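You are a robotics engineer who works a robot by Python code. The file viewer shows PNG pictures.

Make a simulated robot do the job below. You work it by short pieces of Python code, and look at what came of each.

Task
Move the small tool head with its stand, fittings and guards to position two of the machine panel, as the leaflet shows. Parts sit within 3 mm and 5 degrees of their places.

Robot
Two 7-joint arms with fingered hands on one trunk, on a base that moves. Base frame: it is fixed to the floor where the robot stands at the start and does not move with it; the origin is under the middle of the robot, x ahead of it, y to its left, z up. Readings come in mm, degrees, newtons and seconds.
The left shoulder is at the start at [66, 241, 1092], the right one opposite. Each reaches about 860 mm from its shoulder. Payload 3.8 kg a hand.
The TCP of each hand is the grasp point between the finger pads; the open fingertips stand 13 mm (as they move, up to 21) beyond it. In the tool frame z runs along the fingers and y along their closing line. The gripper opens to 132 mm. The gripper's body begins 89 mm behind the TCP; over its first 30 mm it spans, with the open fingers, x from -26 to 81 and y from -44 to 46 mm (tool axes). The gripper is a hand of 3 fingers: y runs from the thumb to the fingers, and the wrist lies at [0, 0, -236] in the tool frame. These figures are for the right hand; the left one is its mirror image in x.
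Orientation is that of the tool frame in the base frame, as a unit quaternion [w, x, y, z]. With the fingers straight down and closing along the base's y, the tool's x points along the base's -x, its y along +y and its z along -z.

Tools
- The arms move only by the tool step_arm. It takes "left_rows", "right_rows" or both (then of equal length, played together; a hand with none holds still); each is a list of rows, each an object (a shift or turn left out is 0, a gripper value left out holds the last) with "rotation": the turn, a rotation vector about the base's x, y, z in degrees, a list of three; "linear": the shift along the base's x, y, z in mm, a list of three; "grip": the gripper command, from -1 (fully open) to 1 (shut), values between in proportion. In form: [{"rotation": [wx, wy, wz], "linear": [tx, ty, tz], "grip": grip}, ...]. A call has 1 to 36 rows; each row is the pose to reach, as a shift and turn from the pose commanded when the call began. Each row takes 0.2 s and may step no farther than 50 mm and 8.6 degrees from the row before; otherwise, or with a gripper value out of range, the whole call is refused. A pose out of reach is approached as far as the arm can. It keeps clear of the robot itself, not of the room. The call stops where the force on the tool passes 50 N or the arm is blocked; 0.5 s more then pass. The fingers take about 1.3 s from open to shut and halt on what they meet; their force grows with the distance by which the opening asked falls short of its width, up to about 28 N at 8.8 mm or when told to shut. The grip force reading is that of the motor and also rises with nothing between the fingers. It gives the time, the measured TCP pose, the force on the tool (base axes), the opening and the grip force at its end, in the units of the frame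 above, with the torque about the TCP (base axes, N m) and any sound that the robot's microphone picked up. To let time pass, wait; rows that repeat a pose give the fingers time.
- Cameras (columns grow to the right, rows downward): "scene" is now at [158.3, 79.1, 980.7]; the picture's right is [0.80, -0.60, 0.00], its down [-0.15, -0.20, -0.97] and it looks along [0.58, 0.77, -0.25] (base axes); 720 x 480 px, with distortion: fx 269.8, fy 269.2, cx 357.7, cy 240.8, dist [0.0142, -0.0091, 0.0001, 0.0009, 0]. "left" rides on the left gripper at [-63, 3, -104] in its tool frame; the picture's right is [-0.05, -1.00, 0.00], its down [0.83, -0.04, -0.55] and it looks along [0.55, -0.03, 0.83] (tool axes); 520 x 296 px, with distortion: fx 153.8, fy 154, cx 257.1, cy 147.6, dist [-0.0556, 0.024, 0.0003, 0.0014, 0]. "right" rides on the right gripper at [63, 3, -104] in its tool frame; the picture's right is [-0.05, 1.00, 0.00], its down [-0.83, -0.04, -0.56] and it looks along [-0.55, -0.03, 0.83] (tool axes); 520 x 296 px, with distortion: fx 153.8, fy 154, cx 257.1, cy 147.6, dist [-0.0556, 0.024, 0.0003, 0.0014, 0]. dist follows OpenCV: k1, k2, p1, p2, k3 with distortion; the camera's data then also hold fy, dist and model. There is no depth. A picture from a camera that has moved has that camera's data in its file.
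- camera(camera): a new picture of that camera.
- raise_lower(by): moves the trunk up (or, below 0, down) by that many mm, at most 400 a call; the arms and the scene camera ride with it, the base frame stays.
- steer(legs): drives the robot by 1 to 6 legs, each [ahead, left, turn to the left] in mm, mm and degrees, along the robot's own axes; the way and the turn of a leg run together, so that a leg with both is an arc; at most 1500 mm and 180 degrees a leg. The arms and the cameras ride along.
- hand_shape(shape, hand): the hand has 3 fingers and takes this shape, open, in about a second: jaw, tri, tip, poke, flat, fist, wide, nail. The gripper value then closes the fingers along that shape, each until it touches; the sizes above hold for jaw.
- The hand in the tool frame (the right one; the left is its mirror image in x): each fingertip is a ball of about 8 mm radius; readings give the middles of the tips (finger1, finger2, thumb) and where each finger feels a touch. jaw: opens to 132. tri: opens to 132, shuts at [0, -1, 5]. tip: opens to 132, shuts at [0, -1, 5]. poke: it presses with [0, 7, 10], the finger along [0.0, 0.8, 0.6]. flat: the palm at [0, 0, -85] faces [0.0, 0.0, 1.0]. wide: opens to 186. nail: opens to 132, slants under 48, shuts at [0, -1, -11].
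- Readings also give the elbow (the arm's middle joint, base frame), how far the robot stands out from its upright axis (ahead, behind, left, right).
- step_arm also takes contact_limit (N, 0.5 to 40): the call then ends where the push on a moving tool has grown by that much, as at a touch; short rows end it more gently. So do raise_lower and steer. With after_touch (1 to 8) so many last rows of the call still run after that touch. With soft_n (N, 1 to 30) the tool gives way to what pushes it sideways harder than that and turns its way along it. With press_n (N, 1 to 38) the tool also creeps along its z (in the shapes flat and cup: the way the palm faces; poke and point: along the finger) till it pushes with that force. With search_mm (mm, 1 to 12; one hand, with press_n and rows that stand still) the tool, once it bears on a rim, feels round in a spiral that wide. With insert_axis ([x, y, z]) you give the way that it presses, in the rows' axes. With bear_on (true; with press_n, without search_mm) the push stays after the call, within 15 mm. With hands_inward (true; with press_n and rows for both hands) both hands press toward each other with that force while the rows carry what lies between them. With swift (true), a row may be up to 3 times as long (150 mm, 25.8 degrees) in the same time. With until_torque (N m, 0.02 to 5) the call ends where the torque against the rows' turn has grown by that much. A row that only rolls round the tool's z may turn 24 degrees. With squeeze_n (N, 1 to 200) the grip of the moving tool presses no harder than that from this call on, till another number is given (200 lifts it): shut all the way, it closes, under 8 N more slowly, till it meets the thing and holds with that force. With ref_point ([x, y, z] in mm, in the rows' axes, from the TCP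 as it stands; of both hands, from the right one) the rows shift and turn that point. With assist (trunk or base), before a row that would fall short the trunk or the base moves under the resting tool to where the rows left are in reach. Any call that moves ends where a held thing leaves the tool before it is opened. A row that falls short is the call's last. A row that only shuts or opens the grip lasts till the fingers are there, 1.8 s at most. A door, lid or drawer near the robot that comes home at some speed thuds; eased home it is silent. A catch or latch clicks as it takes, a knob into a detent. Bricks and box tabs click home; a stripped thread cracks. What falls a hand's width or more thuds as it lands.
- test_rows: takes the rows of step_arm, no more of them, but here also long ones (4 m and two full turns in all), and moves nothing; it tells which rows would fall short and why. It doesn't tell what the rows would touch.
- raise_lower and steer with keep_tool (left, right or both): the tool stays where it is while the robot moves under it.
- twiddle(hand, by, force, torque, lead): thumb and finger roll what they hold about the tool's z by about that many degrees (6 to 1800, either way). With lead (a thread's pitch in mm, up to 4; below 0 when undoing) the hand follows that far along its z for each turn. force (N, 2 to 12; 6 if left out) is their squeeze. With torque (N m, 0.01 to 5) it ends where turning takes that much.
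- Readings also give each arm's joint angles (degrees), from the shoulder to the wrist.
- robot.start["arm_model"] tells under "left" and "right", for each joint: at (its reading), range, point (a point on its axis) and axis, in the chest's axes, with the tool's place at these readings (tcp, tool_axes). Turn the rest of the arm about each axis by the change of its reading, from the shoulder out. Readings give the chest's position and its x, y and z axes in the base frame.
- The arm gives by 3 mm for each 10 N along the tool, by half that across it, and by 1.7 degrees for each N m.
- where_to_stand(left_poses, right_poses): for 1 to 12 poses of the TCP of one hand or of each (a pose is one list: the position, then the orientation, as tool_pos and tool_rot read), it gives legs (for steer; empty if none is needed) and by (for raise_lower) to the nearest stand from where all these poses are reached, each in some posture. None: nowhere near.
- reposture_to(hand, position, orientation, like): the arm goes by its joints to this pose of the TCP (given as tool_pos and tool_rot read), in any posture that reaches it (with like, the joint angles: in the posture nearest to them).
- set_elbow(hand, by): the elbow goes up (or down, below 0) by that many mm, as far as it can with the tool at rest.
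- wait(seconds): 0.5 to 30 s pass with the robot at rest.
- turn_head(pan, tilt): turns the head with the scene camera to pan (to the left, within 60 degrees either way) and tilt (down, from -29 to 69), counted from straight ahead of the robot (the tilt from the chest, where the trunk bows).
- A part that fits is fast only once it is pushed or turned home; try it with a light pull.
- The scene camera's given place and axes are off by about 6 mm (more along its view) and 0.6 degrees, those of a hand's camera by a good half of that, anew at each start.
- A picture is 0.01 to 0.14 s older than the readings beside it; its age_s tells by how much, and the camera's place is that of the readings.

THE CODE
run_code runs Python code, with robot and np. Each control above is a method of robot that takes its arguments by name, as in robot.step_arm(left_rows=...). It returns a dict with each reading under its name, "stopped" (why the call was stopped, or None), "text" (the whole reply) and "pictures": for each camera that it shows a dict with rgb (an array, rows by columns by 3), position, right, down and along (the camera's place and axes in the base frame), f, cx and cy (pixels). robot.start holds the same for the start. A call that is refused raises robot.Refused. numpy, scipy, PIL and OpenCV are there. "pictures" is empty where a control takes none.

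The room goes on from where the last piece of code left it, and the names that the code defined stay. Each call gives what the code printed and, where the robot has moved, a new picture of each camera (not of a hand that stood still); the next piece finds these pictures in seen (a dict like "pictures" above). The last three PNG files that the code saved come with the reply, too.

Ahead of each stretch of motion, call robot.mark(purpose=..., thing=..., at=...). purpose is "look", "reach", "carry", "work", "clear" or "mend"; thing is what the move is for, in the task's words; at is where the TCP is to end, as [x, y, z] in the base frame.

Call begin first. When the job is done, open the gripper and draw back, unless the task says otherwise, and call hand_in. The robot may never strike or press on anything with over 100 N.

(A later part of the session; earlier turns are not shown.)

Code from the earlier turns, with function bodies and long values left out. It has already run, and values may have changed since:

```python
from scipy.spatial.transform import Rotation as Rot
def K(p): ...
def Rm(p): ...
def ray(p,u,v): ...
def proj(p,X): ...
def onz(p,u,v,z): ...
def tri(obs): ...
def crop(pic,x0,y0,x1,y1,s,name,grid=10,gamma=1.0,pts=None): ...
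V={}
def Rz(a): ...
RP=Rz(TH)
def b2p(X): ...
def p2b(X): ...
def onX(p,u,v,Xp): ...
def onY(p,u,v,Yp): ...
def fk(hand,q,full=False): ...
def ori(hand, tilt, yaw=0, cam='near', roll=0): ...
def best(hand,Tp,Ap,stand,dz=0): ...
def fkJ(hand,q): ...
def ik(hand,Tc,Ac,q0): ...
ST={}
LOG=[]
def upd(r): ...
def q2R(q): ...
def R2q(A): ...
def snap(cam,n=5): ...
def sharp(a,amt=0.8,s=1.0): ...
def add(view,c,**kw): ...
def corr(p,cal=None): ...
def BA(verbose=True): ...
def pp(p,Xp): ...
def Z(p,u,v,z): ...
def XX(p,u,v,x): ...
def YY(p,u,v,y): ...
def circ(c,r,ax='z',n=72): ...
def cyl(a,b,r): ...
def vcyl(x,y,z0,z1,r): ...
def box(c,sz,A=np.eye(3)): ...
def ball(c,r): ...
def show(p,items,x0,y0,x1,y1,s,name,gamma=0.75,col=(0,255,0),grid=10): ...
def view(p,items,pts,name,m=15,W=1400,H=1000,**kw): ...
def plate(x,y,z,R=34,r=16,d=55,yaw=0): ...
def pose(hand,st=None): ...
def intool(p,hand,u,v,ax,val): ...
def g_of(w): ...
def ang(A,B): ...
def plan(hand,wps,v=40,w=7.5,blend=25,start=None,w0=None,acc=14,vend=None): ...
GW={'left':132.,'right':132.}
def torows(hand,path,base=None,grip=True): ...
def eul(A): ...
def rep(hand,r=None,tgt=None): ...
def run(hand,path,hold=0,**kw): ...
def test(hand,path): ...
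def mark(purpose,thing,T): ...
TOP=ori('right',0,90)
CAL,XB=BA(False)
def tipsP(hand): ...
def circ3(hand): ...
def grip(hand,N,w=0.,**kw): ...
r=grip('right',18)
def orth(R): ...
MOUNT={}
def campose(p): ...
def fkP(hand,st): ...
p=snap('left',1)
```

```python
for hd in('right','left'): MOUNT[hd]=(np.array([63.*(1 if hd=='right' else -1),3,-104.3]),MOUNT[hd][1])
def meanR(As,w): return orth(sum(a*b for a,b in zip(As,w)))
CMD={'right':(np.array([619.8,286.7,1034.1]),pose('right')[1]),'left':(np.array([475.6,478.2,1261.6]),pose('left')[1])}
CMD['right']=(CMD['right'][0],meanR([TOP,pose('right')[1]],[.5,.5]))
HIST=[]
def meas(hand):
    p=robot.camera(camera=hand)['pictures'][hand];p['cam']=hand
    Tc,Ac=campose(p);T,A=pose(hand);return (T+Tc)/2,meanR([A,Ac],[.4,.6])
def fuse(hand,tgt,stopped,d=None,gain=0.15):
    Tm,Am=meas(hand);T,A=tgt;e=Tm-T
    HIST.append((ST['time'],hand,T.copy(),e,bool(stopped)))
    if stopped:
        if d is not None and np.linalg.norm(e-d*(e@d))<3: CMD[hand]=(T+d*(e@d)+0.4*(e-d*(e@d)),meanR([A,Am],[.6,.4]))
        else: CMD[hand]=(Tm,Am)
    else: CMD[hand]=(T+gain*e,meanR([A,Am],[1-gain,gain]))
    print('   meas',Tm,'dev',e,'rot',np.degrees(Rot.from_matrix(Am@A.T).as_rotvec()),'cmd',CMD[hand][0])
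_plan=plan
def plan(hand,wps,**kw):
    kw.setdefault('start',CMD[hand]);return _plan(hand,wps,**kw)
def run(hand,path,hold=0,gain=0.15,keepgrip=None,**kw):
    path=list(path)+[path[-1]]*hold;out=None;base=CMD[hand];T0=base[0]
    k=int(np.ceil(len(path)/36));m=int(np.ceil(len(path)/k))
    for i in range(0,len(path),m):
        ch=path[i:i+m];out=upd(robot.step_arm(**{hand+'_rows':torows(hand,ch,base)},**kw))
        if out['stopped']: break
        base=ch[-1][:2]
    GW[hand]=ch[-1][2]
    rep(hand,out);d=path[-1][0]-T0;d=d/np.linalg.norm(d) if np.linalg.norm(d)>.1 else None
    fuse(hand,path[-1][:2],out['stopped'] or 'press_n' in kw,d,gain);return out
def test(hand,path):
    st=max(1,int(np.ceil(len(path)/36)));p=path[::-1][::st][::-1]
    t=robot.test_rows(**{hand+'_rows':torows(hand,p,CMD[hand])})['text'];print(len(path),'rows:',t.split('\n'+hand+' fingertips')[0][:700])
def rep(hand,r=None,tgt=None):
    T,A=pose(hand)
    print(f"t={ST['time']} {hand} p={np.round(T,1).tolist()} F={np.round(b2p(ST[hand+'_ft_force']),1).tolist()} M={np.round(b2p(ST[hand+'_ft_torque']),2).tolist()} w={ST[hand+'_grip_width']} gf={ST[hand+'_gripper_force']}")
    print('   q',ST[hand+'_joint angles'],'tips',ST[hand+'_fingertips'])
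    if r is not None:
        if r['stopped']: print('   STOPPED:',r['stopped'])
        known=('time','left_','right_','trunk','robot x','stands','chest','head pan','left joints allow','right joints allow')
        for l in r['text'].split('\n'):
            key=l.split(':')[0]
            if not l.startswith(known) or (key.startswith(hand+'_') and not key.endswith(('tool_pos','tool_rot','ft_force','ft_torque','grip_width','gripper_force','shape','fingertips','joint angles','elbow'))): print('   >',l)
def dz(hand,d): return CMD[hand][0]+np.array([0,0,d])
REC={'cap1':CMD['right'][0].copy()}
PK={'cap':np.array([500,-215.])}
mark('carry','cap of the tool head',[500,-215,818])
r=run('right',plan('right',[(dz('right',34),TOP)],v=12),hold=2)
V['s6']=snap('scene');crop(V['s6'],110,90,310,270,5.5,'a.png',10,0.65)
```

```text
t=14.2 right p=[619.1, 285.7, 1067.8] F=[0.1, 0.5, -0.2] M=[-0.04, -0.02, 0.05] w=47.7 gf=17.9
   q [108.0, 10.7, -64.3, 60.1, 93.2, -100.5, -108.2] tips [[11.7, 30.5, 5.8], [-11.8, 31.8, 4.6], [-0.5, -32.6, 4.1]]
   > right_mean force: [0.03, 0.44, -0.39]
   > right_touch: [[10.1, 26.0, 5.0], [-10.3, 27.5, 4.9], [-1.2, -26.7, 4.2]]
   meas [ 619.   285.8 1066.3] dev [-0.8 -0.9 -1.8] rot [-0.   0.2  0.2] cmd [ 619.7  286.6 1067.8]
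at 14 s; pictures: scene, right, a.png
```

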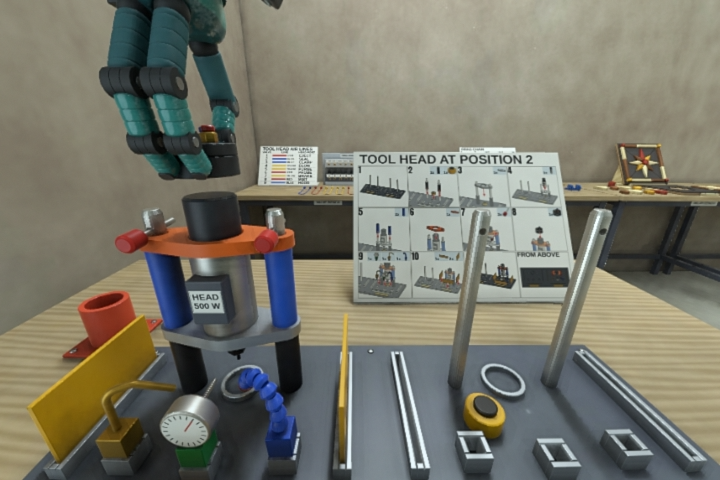

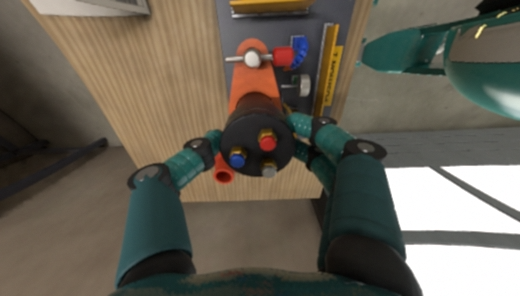

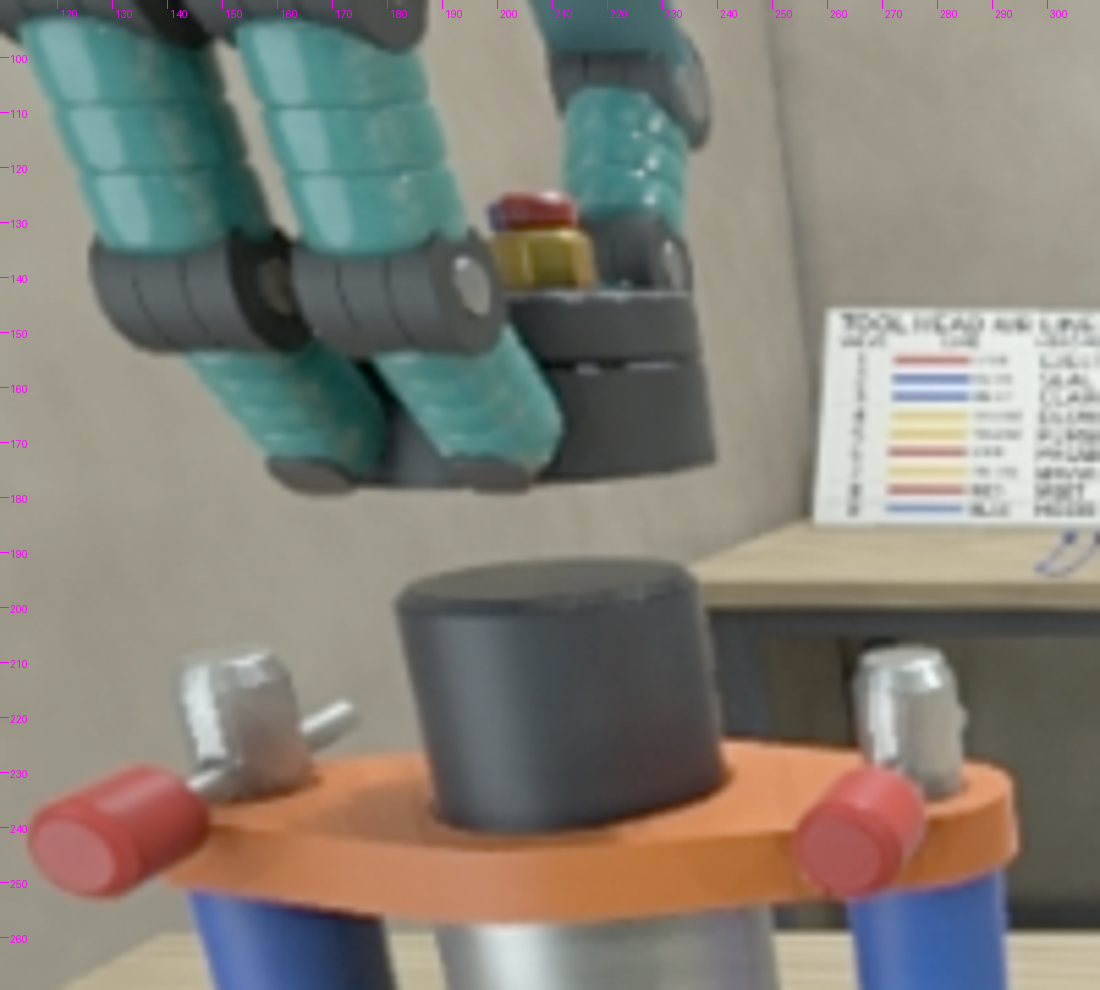

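```python
print('table edge',Z(V['s6'],700,318,800),Z(V['s6'],600,268,800))
for yaw in (90,45,20):
    for tgt in ([490,-225,826],[700,-260,826],[600,-360,826]):
        A=ori('right',0,yaw)
        path=plan('right',[([600,230,1075],TOP,None,40),([545,-140,1065],ori('right',0,yaw+5),None,70),([tgt[0],tgt[1],900],A,None,50),(tgt,A)])
        print(yaw,tgt,end=' ');test('right',path)
```

```text
table edge [ 761.9 -433.1  800. ] [ 962.5 -430.1  800. ]
90 [490, -225, 826] 21 rows: every row is in reach
90 [700, -260, 826] 23 rows: every row is in reach
90 [600, -360, 826] 23 rows: every row is in reach
45 [490, -225, 826] 21 rows: every row is in reach
45 [700, -260, 826] 23 rows: every row is in reach
45 [600, -360, 826] 23 rows: every row is in reach
20 [490, -225, 826] 21 rows: every row is in reach
20 [700, -260, 826] 23 rows: every row is in reach
20 [600, -360, 826] 23 rows: every row is in reach
at 14 s; pictures: scene
```

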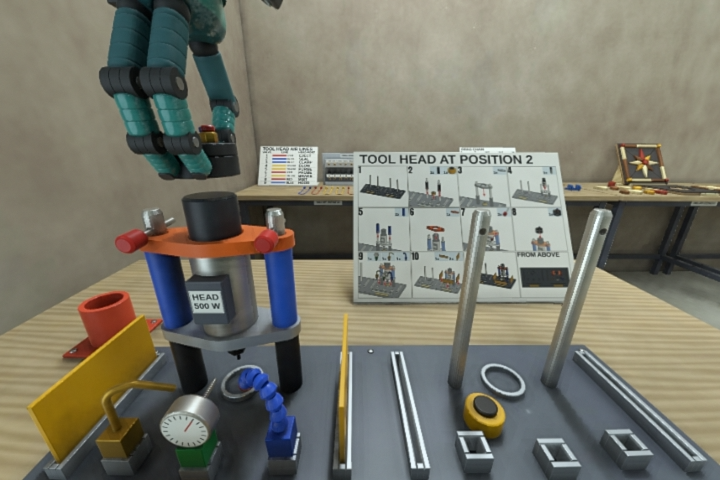

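```python
A45=ori('right',0,45)
PK['cap']=np.array([468,-355.])
mark('carry','cap of the tool head',[468,-355,817])
path=plan('right',[([590,230,1075],TOP,None,40),([520,-170,1050],ori('right',0,55),None,90),([468,-355,900],A45,None,50),([468,-355,826],A45)],v=46)
r=run('right',path)
def down(hand,d,lim=4,step=2.5,axis=(0,0,-1),**kw):
    T,A=CMD[hand];n=int(np.ceil(d/step));ax=np.array(axis,float)
    return run(hand,[(T+ax*d*(i+1)/n,A,GW[hand]) for i in range(n)],contact_limit=lim,**kw)
if not r['stopped']: r=down('right',16,3)
V['r7']=snap('right');crop(V['r7'],130,20,390,240,5,'a.png',10,0.8)
```

```text
t=18.8 right p=[467.6, -357.3, 824.7] F=[-0.4, 0.2, -0.3] M=[0.0, 0.01, 0.01] w=47.6 gf=18.0
   q [45.5, 103.8, -73.3, 108.5, 93.6, -51.3, -118.3] tips [[11.7, 30.5, 5.8], [-11.8, 31.8, 4.6], [0.1, -32.7, 4.6]]
   > right_touch: [[10.4, 26.1, 5.1], [-9.3, 26.5, 5.1], [-1.3, -27.1, 4.6]]
   meas [ 466.6 -356.4  824.1] dev [-1.4 -1.4 -1.9] rot [-0.1 -0.1  0. ] cmd [ 467.8 -355.2  825.7]
t=20.7 right p=[467.5, -355.2, 814.8] F=[-0.4, -0.5, 0.7] M=[0.02, 0.01, 0.0] w=47.6 gf=17.8
   q [44.8, 102.5, -73.5, 107.7, 92.6, -50.5, -117.8] tips [[11.7, 30.5, 5.8], [-11.8, 31.8, 4.6], [0.1, -32.7, 4.6]]
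   STOPPED: stopped in row 7 (right hand): the force on the tool changed by as much as was asked; the commanded pose now lies on the row's line, as far along as the tool got
   > right_touch: [[10.1, 25.4, 5.4], [-9.8, 27.0, 5.5], [-1.5, -27.2, 4.1]]
   > stopped in row 7 (right hand): the force on the tool changed by as much as was asked; the commanded pose now lies on the row's line, as far along as the tool got
   meas [ 467.4 -355.3  813.4] dev [-0.4 -0.1  3.7] rot [-0.1 -0.   0. ] cmd [ 467.6 -355.3  813.4]
at 21 s; pictures: scene, right, a.png
```

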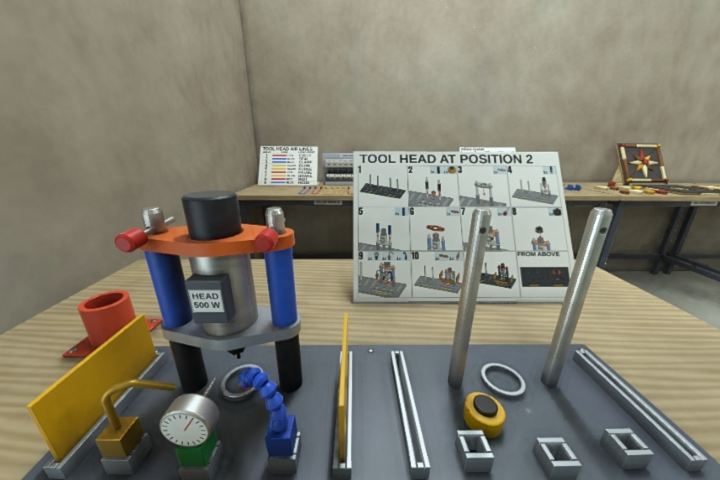

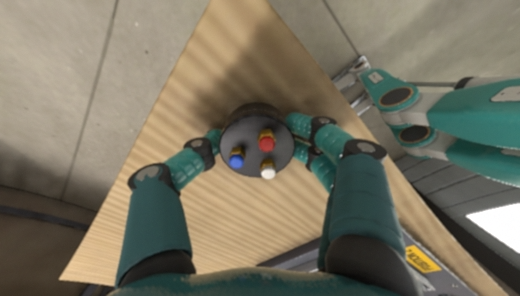

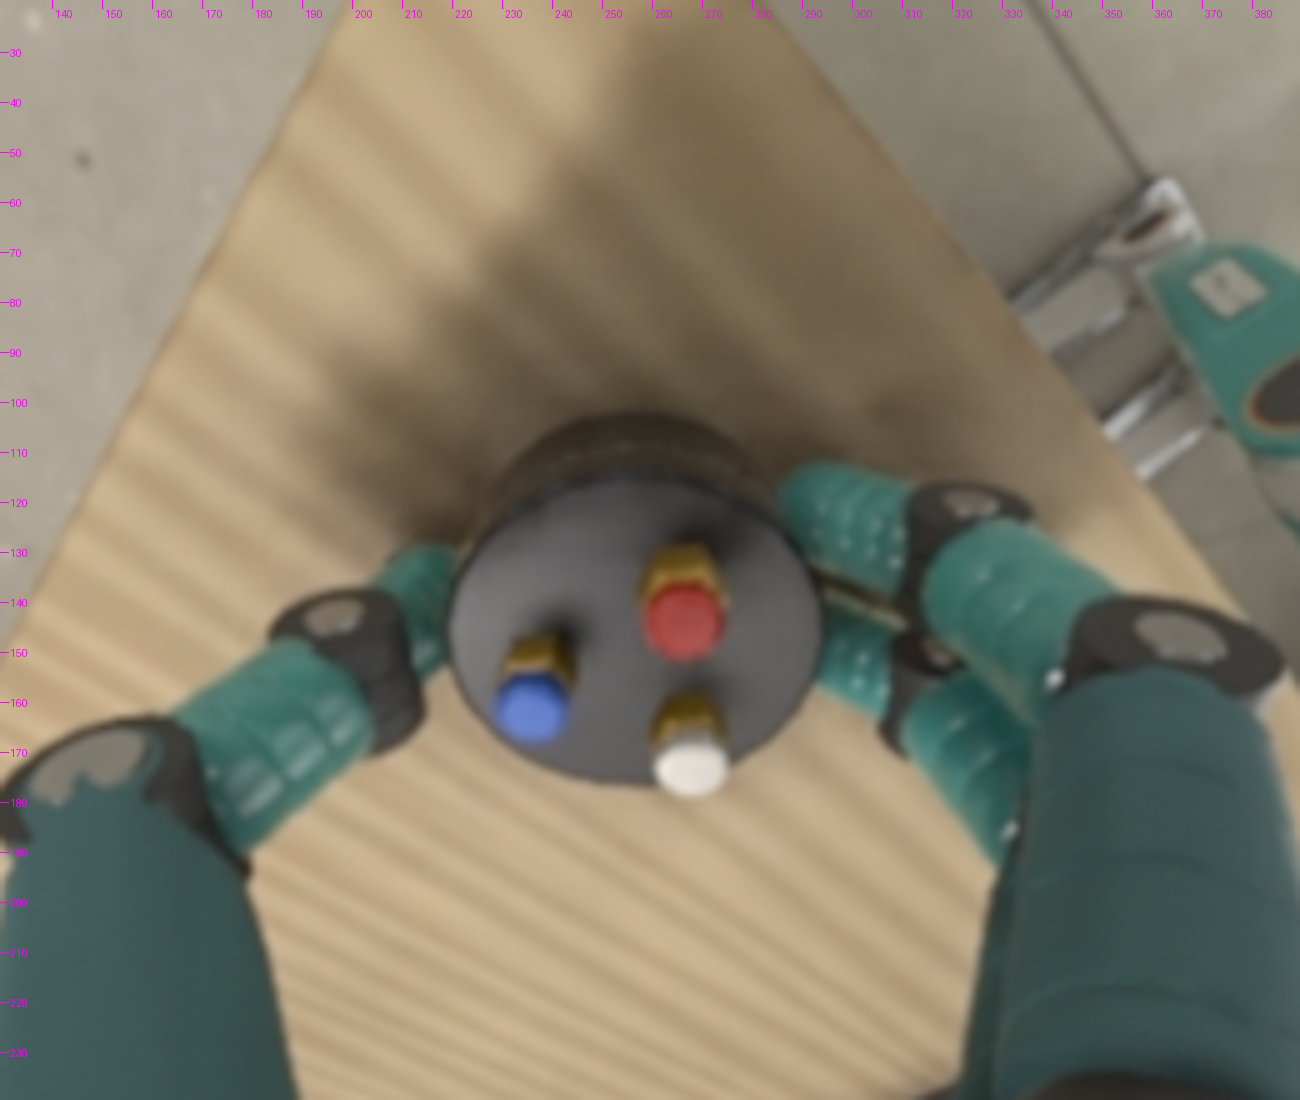

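```python
REC['cap_park']=(CMD['right'][0].copy(),CMD['right'][1].copy())
def pin(face,d,L=65.5):
    face=np.array(face,float);d=np.array(d,float);d/=np.linalg.norm(d)
    return cyl(face+d*1,face+d*20,7.2)+cyl(face+d*20,face+d*L,2.1)
cx,c1,c2,z0=618.7,287.2,-13,815.3
M=[]
for sg in(-1,1):
    M+=pin([580.5,c1+55*sg,1002.2],[1,0,0.06])+vcyl(cx,c1+55*sg,998.5,1019,7.5)
    M+=vcyl(cx,c2+55*sg,z0,1019,7.5)+[circ([cx-7,c2+55*sg,1004.5],2.8,'x')]
M+=plate(cx,c1,998.5,31,16.3)+plate(cx,c1,986.5,31,16.3)+vcyl(cx,c1,998.5,1034,21)
show(V['s6'],M,108,185,303,265,7.6,'a.png',gamma=.65)
show(V['s6'],M,460,200,625,260,9,'b.png',gamma=.9)
show(V['r4'],M,215,30,295,80,14,'c.png')
```

```text
at 21 s; pictures: a.png, b.png, c.png
```

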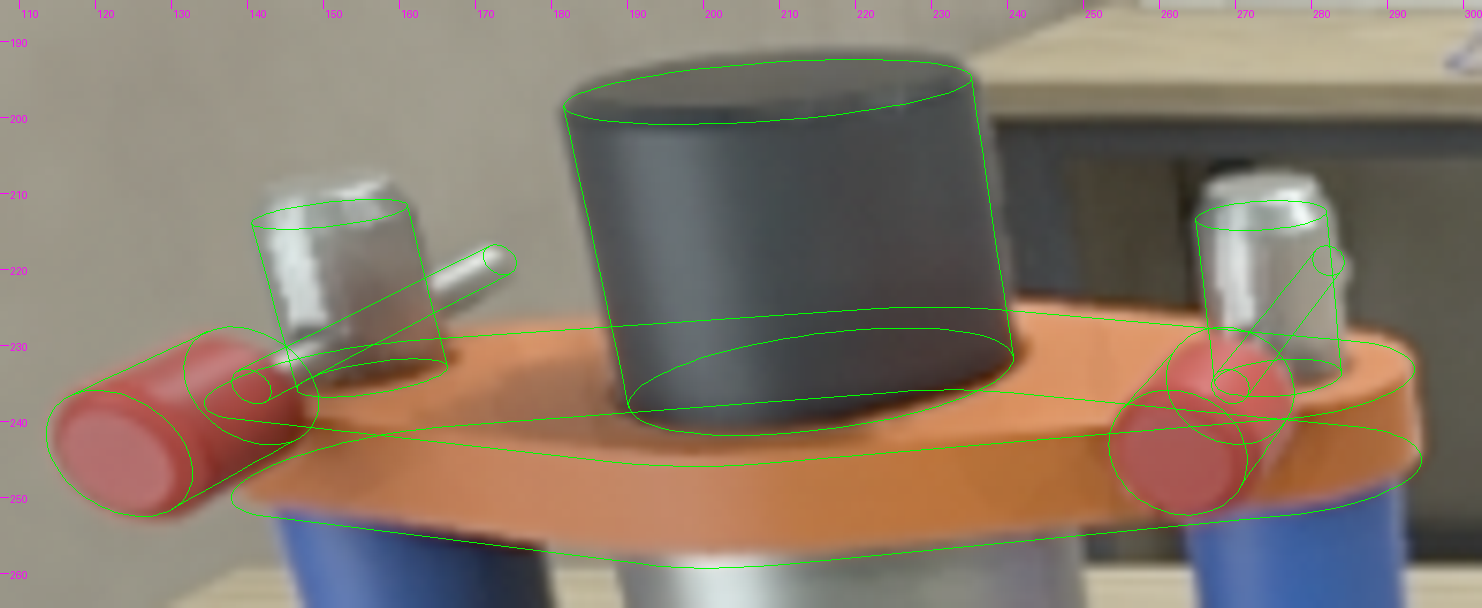

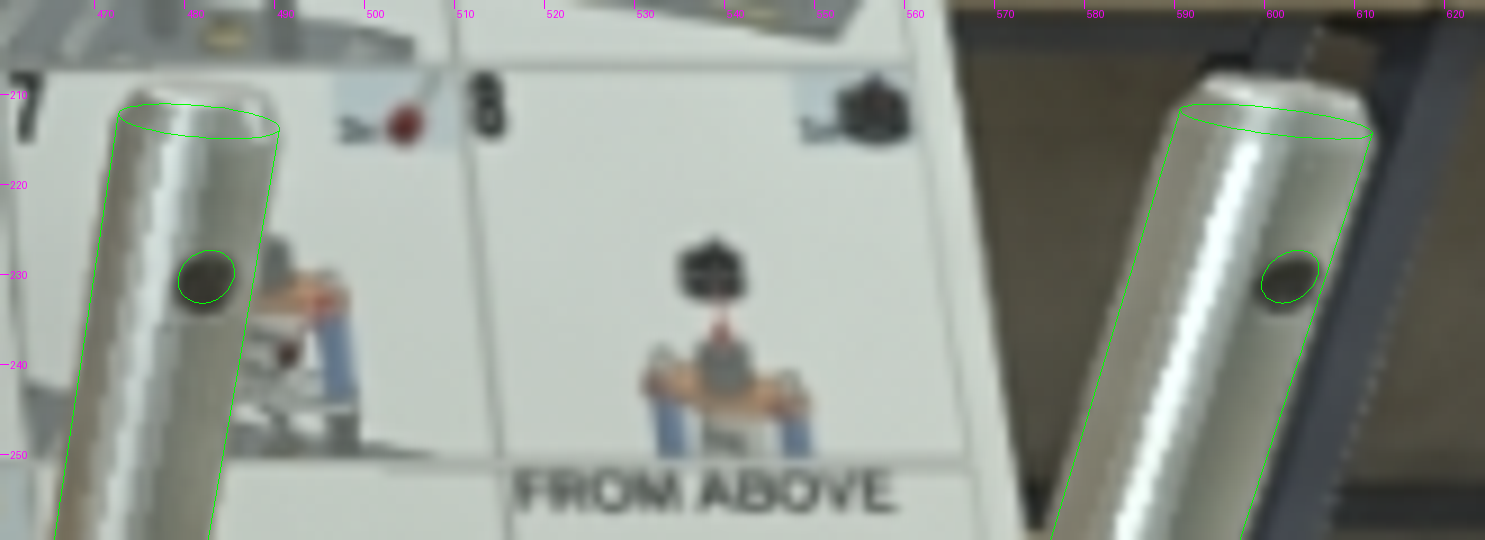

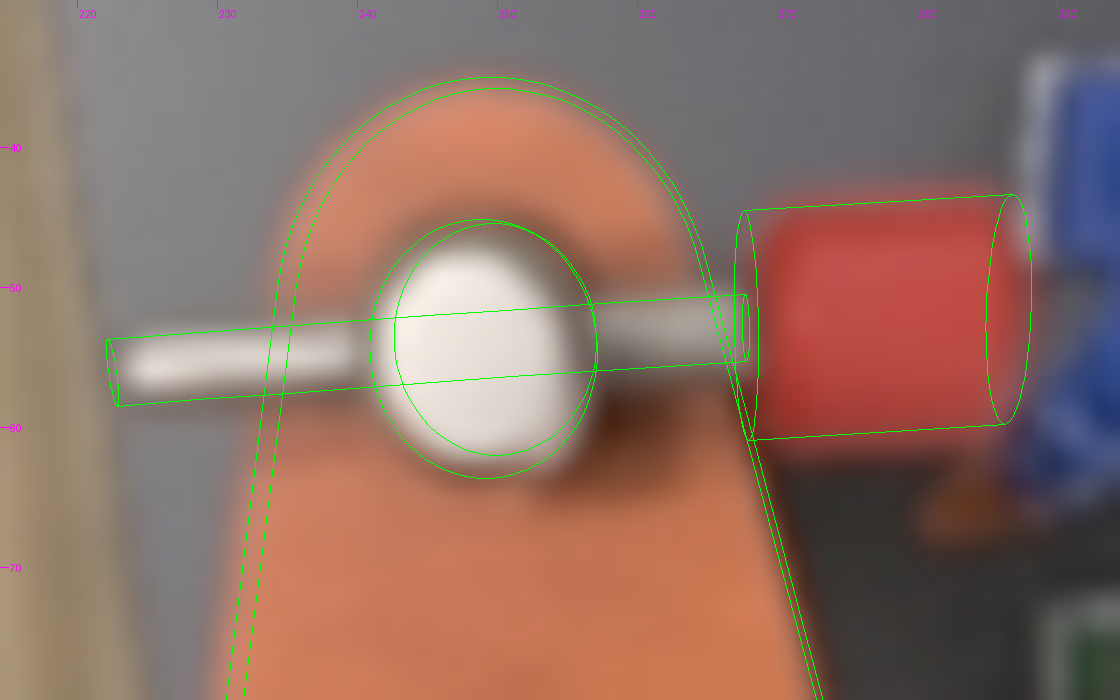

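```python
def Rx(a): return Rot.from_rotvec([np.radians(a),0,0]).as_matrix()
def Ry(a): return Rot.from_rotvec([0,-np.radians(a),0]).as_matrix()   # tips toward +X
A0=ori('right',0,0)
APR=Ry(3.5)@Rx(35)@A0
KR=np.array([590.8,232.2,1002.7]);GR=KR-4.5*APR[:,2]
pre=GR-22*APR[:,2]+[-14,0,0]
def release(hand,w,n=2):
    T,A=CMD[hand];r=upd(robot.step_arm(**{hand+'_rows':[{'grip':g_of(w)}]}));GW[hand]=w;rep(hand,r);return r
path=plan('right',[(dz('right',70),None,68,35),([505,-200,1010],ori('right',0,15),40,90),([545,150,1040],APR,28,60),(pre,APR,28)],v=46,w0=68)
test('right',path)
mark('clear','cap of the tool head',dz('right',70))
release('right',68)
mark('reach','right pin',GR)
r=run('right',path)
V['s8']=snap('scene');V['r8']=snap('right')
def handM(hand,T=None,A=None):
    if T is None: T,A=CMD[hand]
    M=[]
    for tp in ST[hand+'_fingertips']: M+=ball(T+A@np.array(tp),8)
    return M
def pin(face,d,L=64.5):
    face=np.array(face,float);d=np.array(d,float);d/=np.linalg.norm(d)
    return cyl(face+d*1.2,face+d*18.8,7.5)+cyl(face+d*20,face+d*L,2.2)
M=handM('right')+pin([580.8,232.2,1002.1],[1,0,.06])+vcyl(cx,c1-55,998.5,1019,8)
show(V['s8'],M,200,80,440,270,5.5,'a.png')
show(V['r8'],M,150,60,370,220,6,'b.png')
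```

```text
19 rows: every row is in reach
t=21.9 right p=[467.8, -355.3, 814.8] F=[1.0, 0.1, -0.3] M=[0.03, 0.02, 0.01] w=67.4 gf=0.1
   q [44.8, 102.4, -73.6, 107.7, 92.5, -50.5, -117.7] tips [[12.2, 41.2, 4.8], [-11.8, 42.8, 5.2], [0.5, -43.9, 4.1]]
   > right_mean force: [-0.03, -0.2, 0.45]
t=26.2 right p=[575.5, 217.1, 1027.8] F=[0.6, 0.7, 0.0] M=[-0.01, 0.01, 0.01] w=30.1 gf=0.0
   q [82.9, 44.3, -59.3, 110.2, 90.9, -64.7, -10.5] tips [[12.1, 21.7, 4.8], [-12.3, 21.6, 4.8], [0.0, -22.4, 3.6]]
   meas [ 575.6  218.4 1026.3] dev [0.1 1.4 1.9] rot [0.  0.1 0.3] cmd [ 575.5  217.2 1024.7]
at 26 s; pictures: scene, right, a.png, b.png
```

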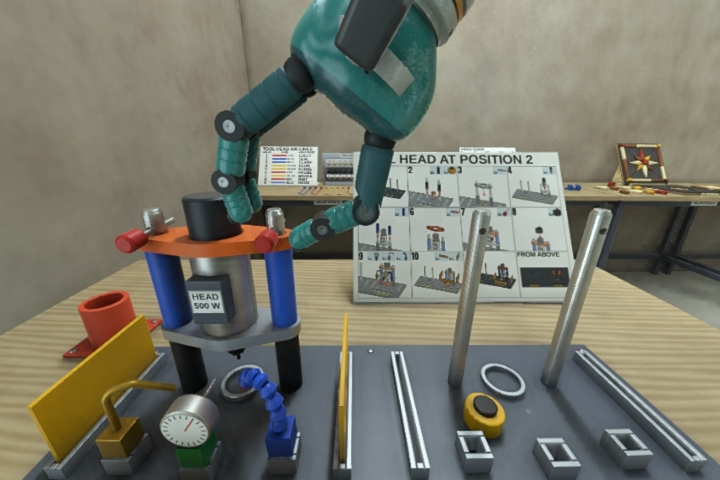

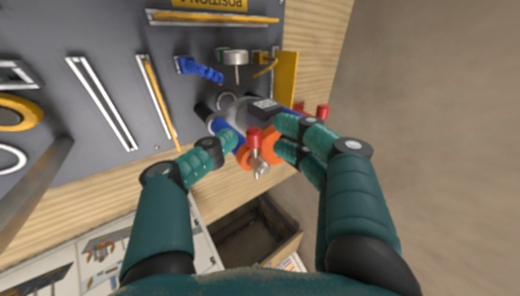

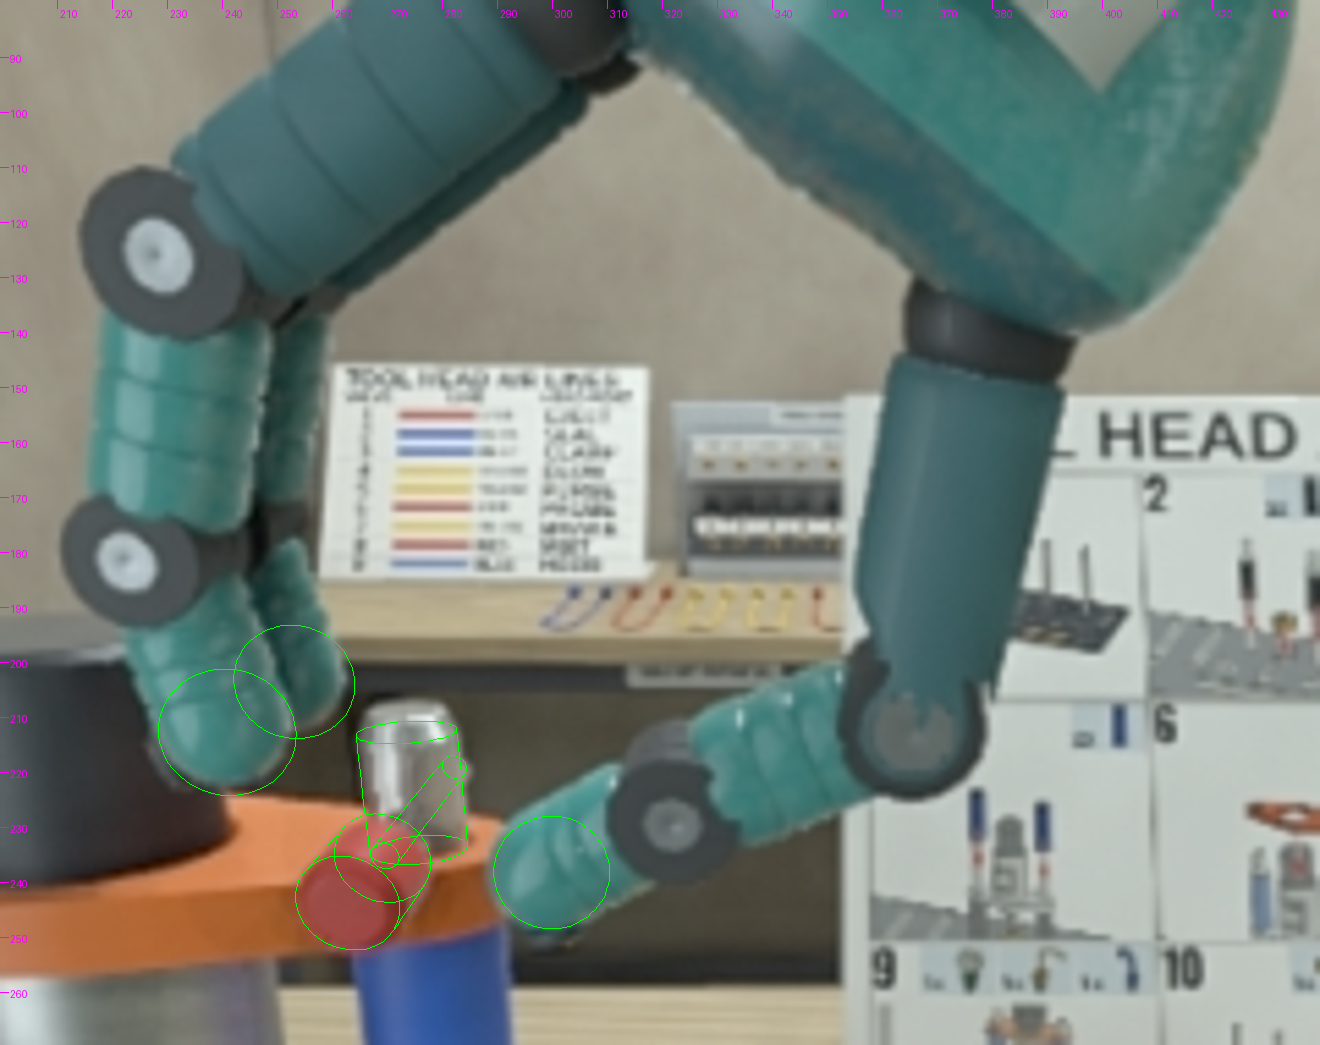

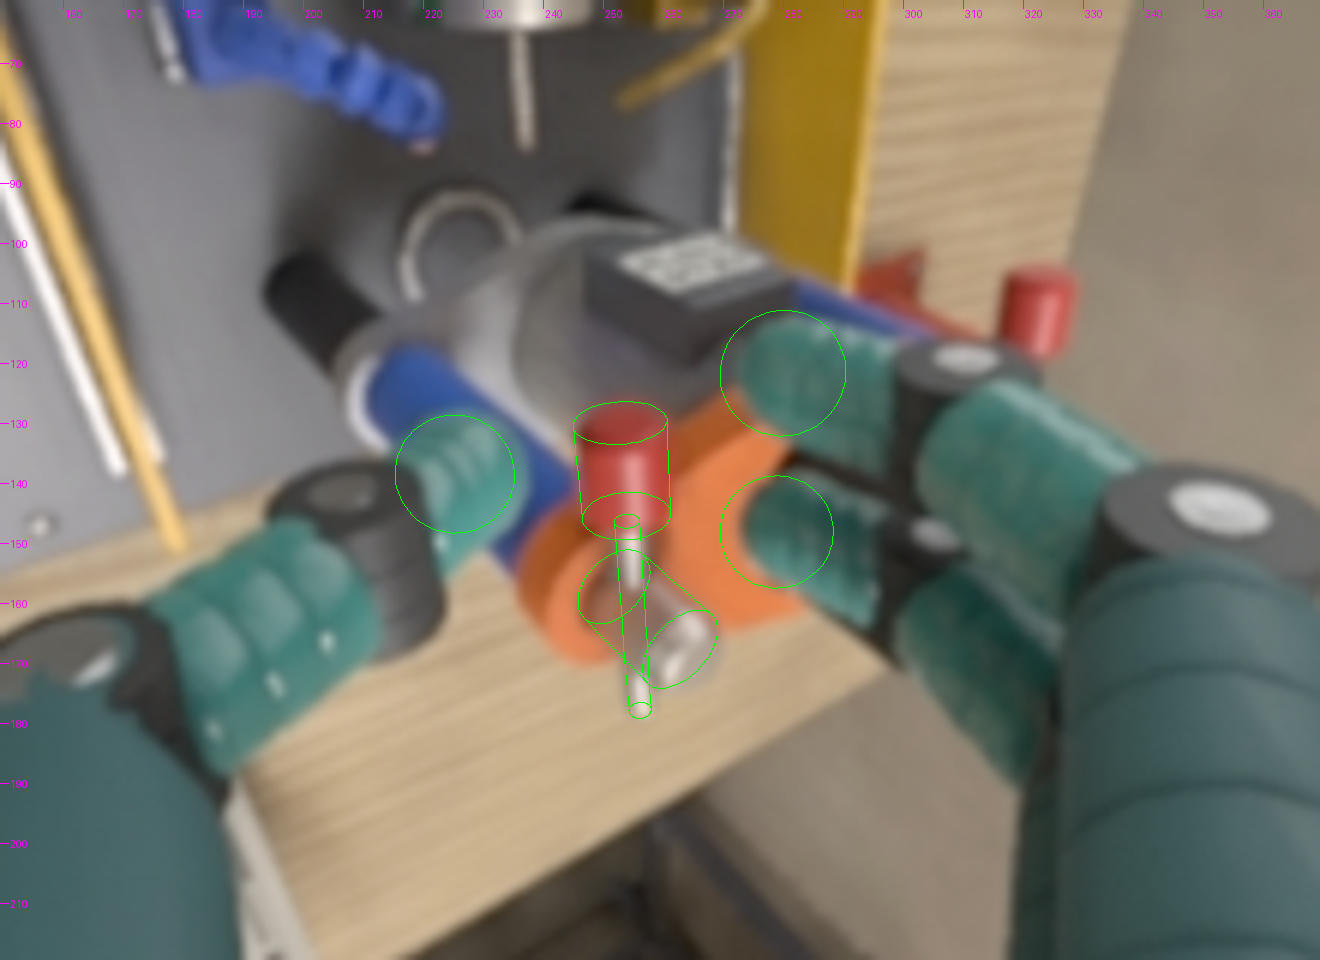

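```python
p=V['s8']
for nm,uv,x in [('th dist',(674,826),9),('th mid',(913,730),11),('f dist',(127,558),21),('f mid',(158,254),23),('nail',(548,948),0),('th base',(990,320),10),('f base',(580,10),20)]:
    print(nm,intool(p,'right',200+uv[0]/5.5-.5,80+uv[1]/5.5-.5,0,x))
CMD['right']=(np.array([575.5,218.1,1026.0]),CMD['right'][1])
r=run('right',plan('right',[(GR-8*APR[:,2]+[-3,0,0],APR,26,6),(GR,APR,25)],v=10),contact_limit=6)
if not r['stopped']:
    r=grip('right',12)
V['s9']=snap('scene');V['r9']=snap('right')
M=handM('right')+pin([580.8,232.2,1002.1],[1,0,.06])+vcyl(cx,c1-55,998.5,1019,8)
show(V['s9'],M,210,170,340,280,9,'a.png')
show(V['r9'],M,200,95,310,195,10,'b.png')
```

```text
th dist [  9.  -33.4 -12.9]
th mid [ 11.  -51.3 -42.5]
f dist [21.  37.2 -9.4]
f mid [ 23.   47.3 -41.7]
nail [  0.  -29.7  16.9]
th base [ 10.  -29.7 -87.6]
f base [ 20.   23.3 -86.7]
t=27.8 right p=[591.1, 227.9, 1006.5] F=[-0.6, -0.3, 0.1] M=[0.04, 0.01, -0.02] w=24.7 gf=0.1
   q [81.9, 41.6, -60.8, 106.1, 89.3, -63.6, -13.0] tips [[12.0, 20.5, 4.8], [-12.1, 19.9, 5.3], [-0.5, -22.0, 5.4]]
   meas [ 591.   228.4 1005.8] dev [ 0.4 -1.2 -0.6] rot [0.  0.  0.3] cmd [ 590.6  229.4 1006.3]
t=28.9 right p=[591.5, 227.9, 1006.8] F=[-0.6, 0.5, 0.0] M=[-0.01, -0.04, 0.01] w=12.7 gf=8.6
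   q [81.9, 41.6, -60.7, 106.1, 89.3, -63.6, -13.0] tips [[11.9, 14.3, 4.5], [-12.2, 14.3, 4.7], [-0.7, -14.1, 4.1]]
   > right_mean force: [-0.22, 0.02, -0.07]
   > right_touch: [[6.3, 9.4, 5.0], [-7.5, 8.8, 4.7], [0.5, -7.2, 4.4]]
at 29 s; pictures: scene, right, a.png, b.png
```

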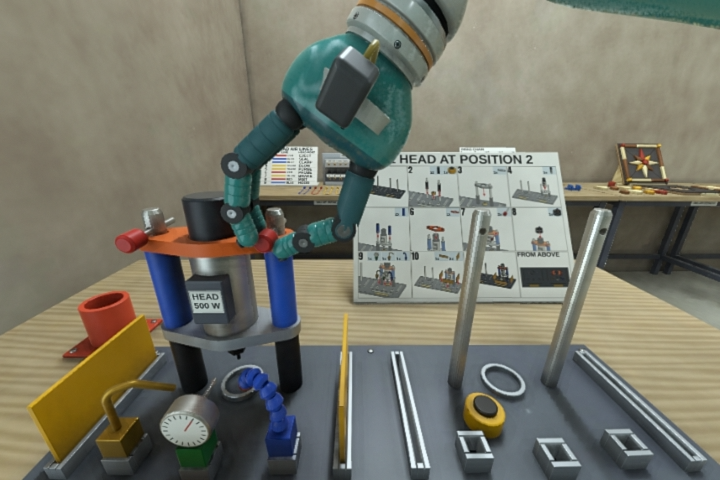

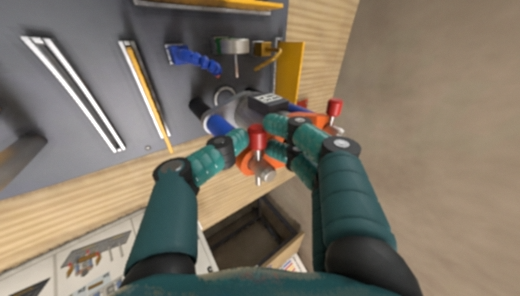

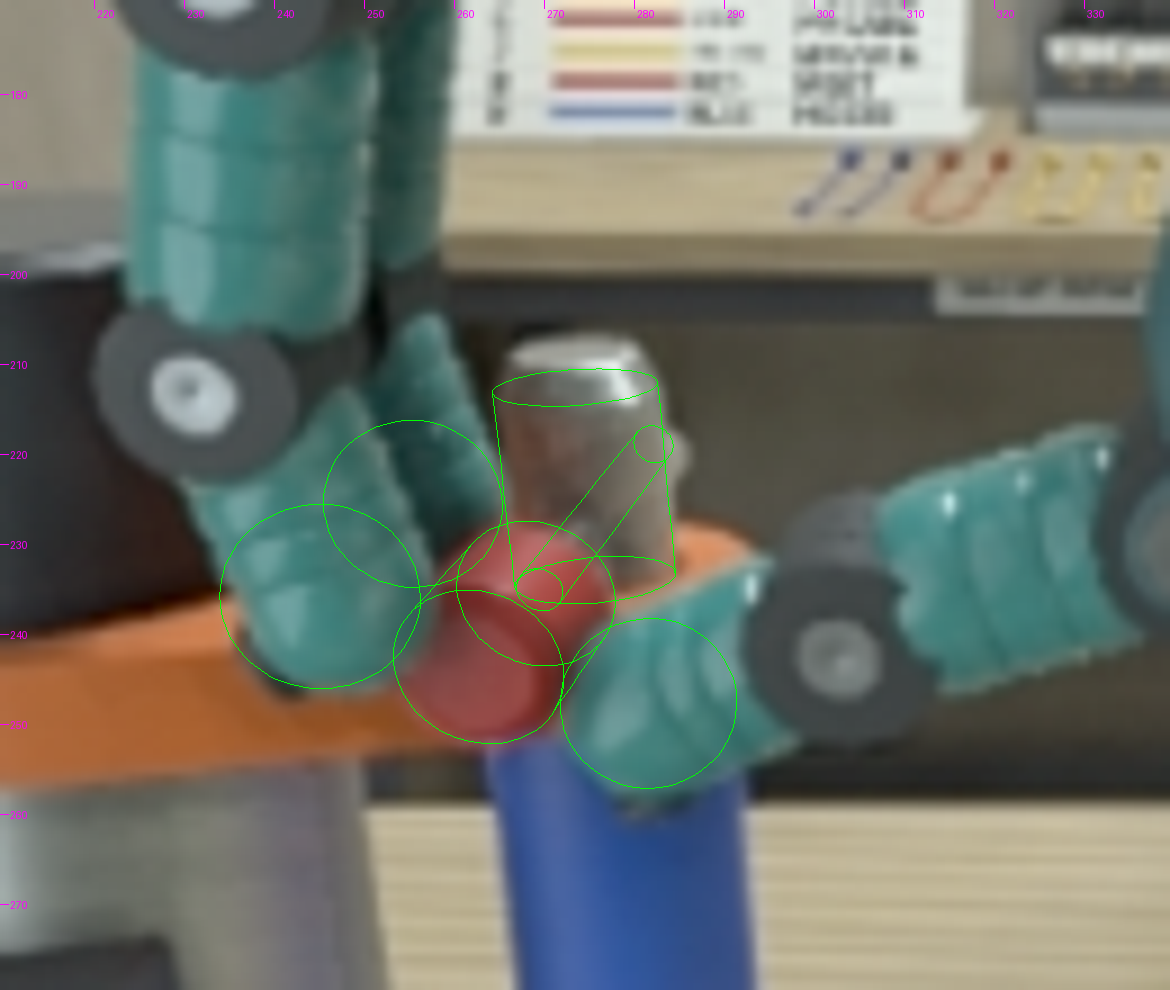

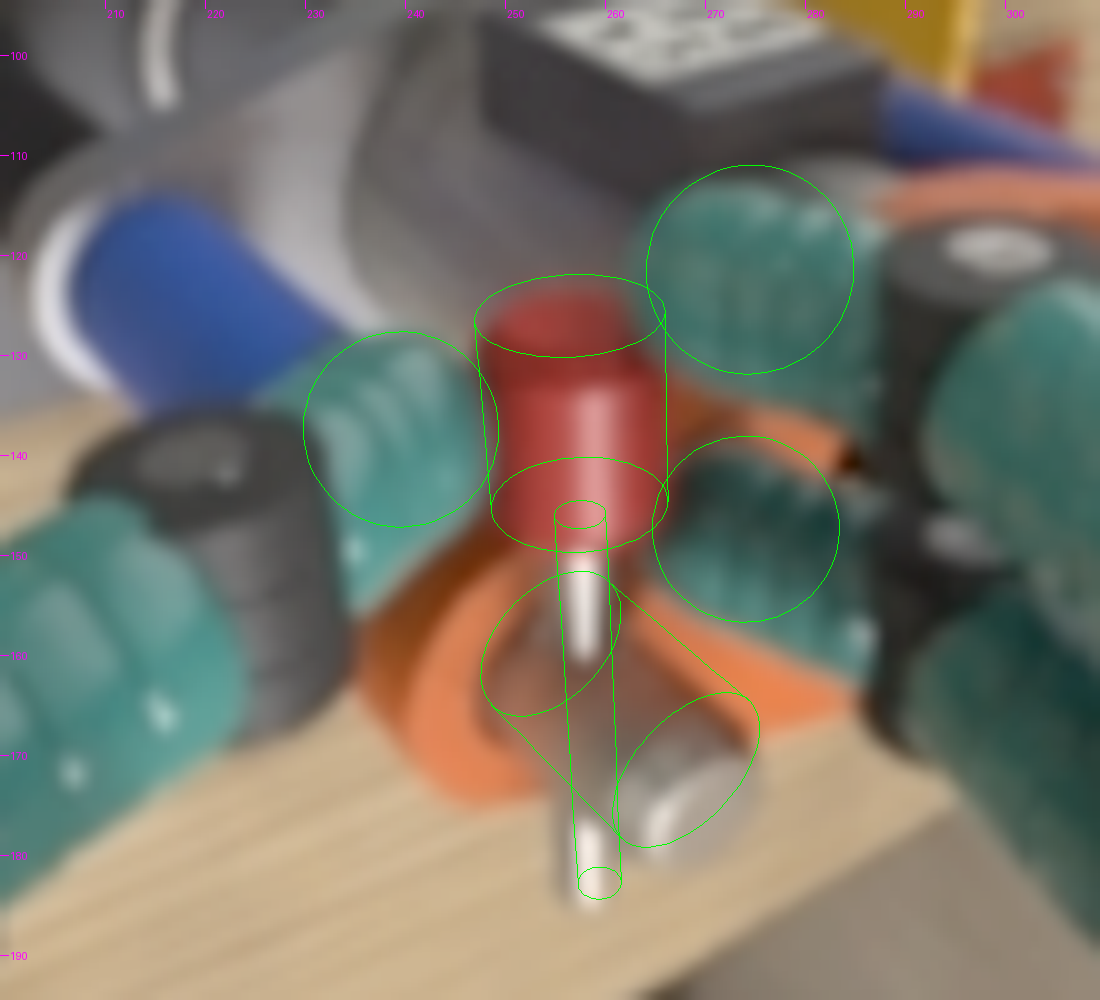

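```python
for n in('gRn','gRf','gLn','gLf','fL','fR','sL','sM','sR','puck','ring2','BL2','spot'): print(n,b2p(XB[n]))
REC['pinR1']=CMD['right']
d=np.array([1,0,.055]);d/=np.linalg.norm(d)
mark('work','right pin',CMD['right'][0]-46*d)
r=down('right',46,6,step=5,axis=-d)
V['s10']=snap('scene');V['r10']=snap('right')
T,A=CMD['right'];PINH=A.T@(np.array([580.8,232.2,1002.1])-REC['pinR1'][0])
M=pin(T+A@PINH,-A[:,0])+vcyl(cx,c1-55,998.5,1019,8)+[circ([cx-7.4,c1-55,1004.1],3,'x')]
show(V['s10'],M,200,190,320,300,9,'a.png')
show(V['r10'],M,200,105,310,215,9,'b.png')
```

```text
gRn [ 523.4 -131.4  828.5]
gRf [ 655.1 -130.9  829. ]
gLn [523.4 105.2 828.9]
gLf [655.8 105.1 828.6]
fL [484.4  83.  828.7]
fR [ 484.  -108.9  829.8]
sL [538.2  55.7 834.6]
sM [531.8 -12.8 833.8]
sR [538.8 -80.9 833.7]
puck [572.2  30.7 837.2]
ring2 [618.  -13.2 821.4]
BL2 [444.2  47.3 815.1]
spot [583.4 -22.4 815.5]
t=31.2 right p=[545.7, 227.9, 1003.9] F=[-0.7, 0.4, -0.3] M=[0.02, -0.03, 0.0] w=11.3 gf=11.8
   q [81.9, 43.7, -62.2, 116.6, 84.7, -62.3, -2.7] tips [[12.6, 12.9, 4.6], [-12.2, 14.3, 4.7], [-0.2, -11.4, 2.6]]
   > right_touch: [[8.0, 9.1, 4.8], [-7.4, 8.8, 5.4], [-0.6, -6.3, 4.6]]
   meas [ 544.8  228.4 1003. ] dev [ 0.1 -1.1 -0.8] rot [ 0.1 -0.1 -0.2] cmd [ 544.7  229.3 1003.6]
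at 31 s; pictures: scene, right, a.png, b.png
```

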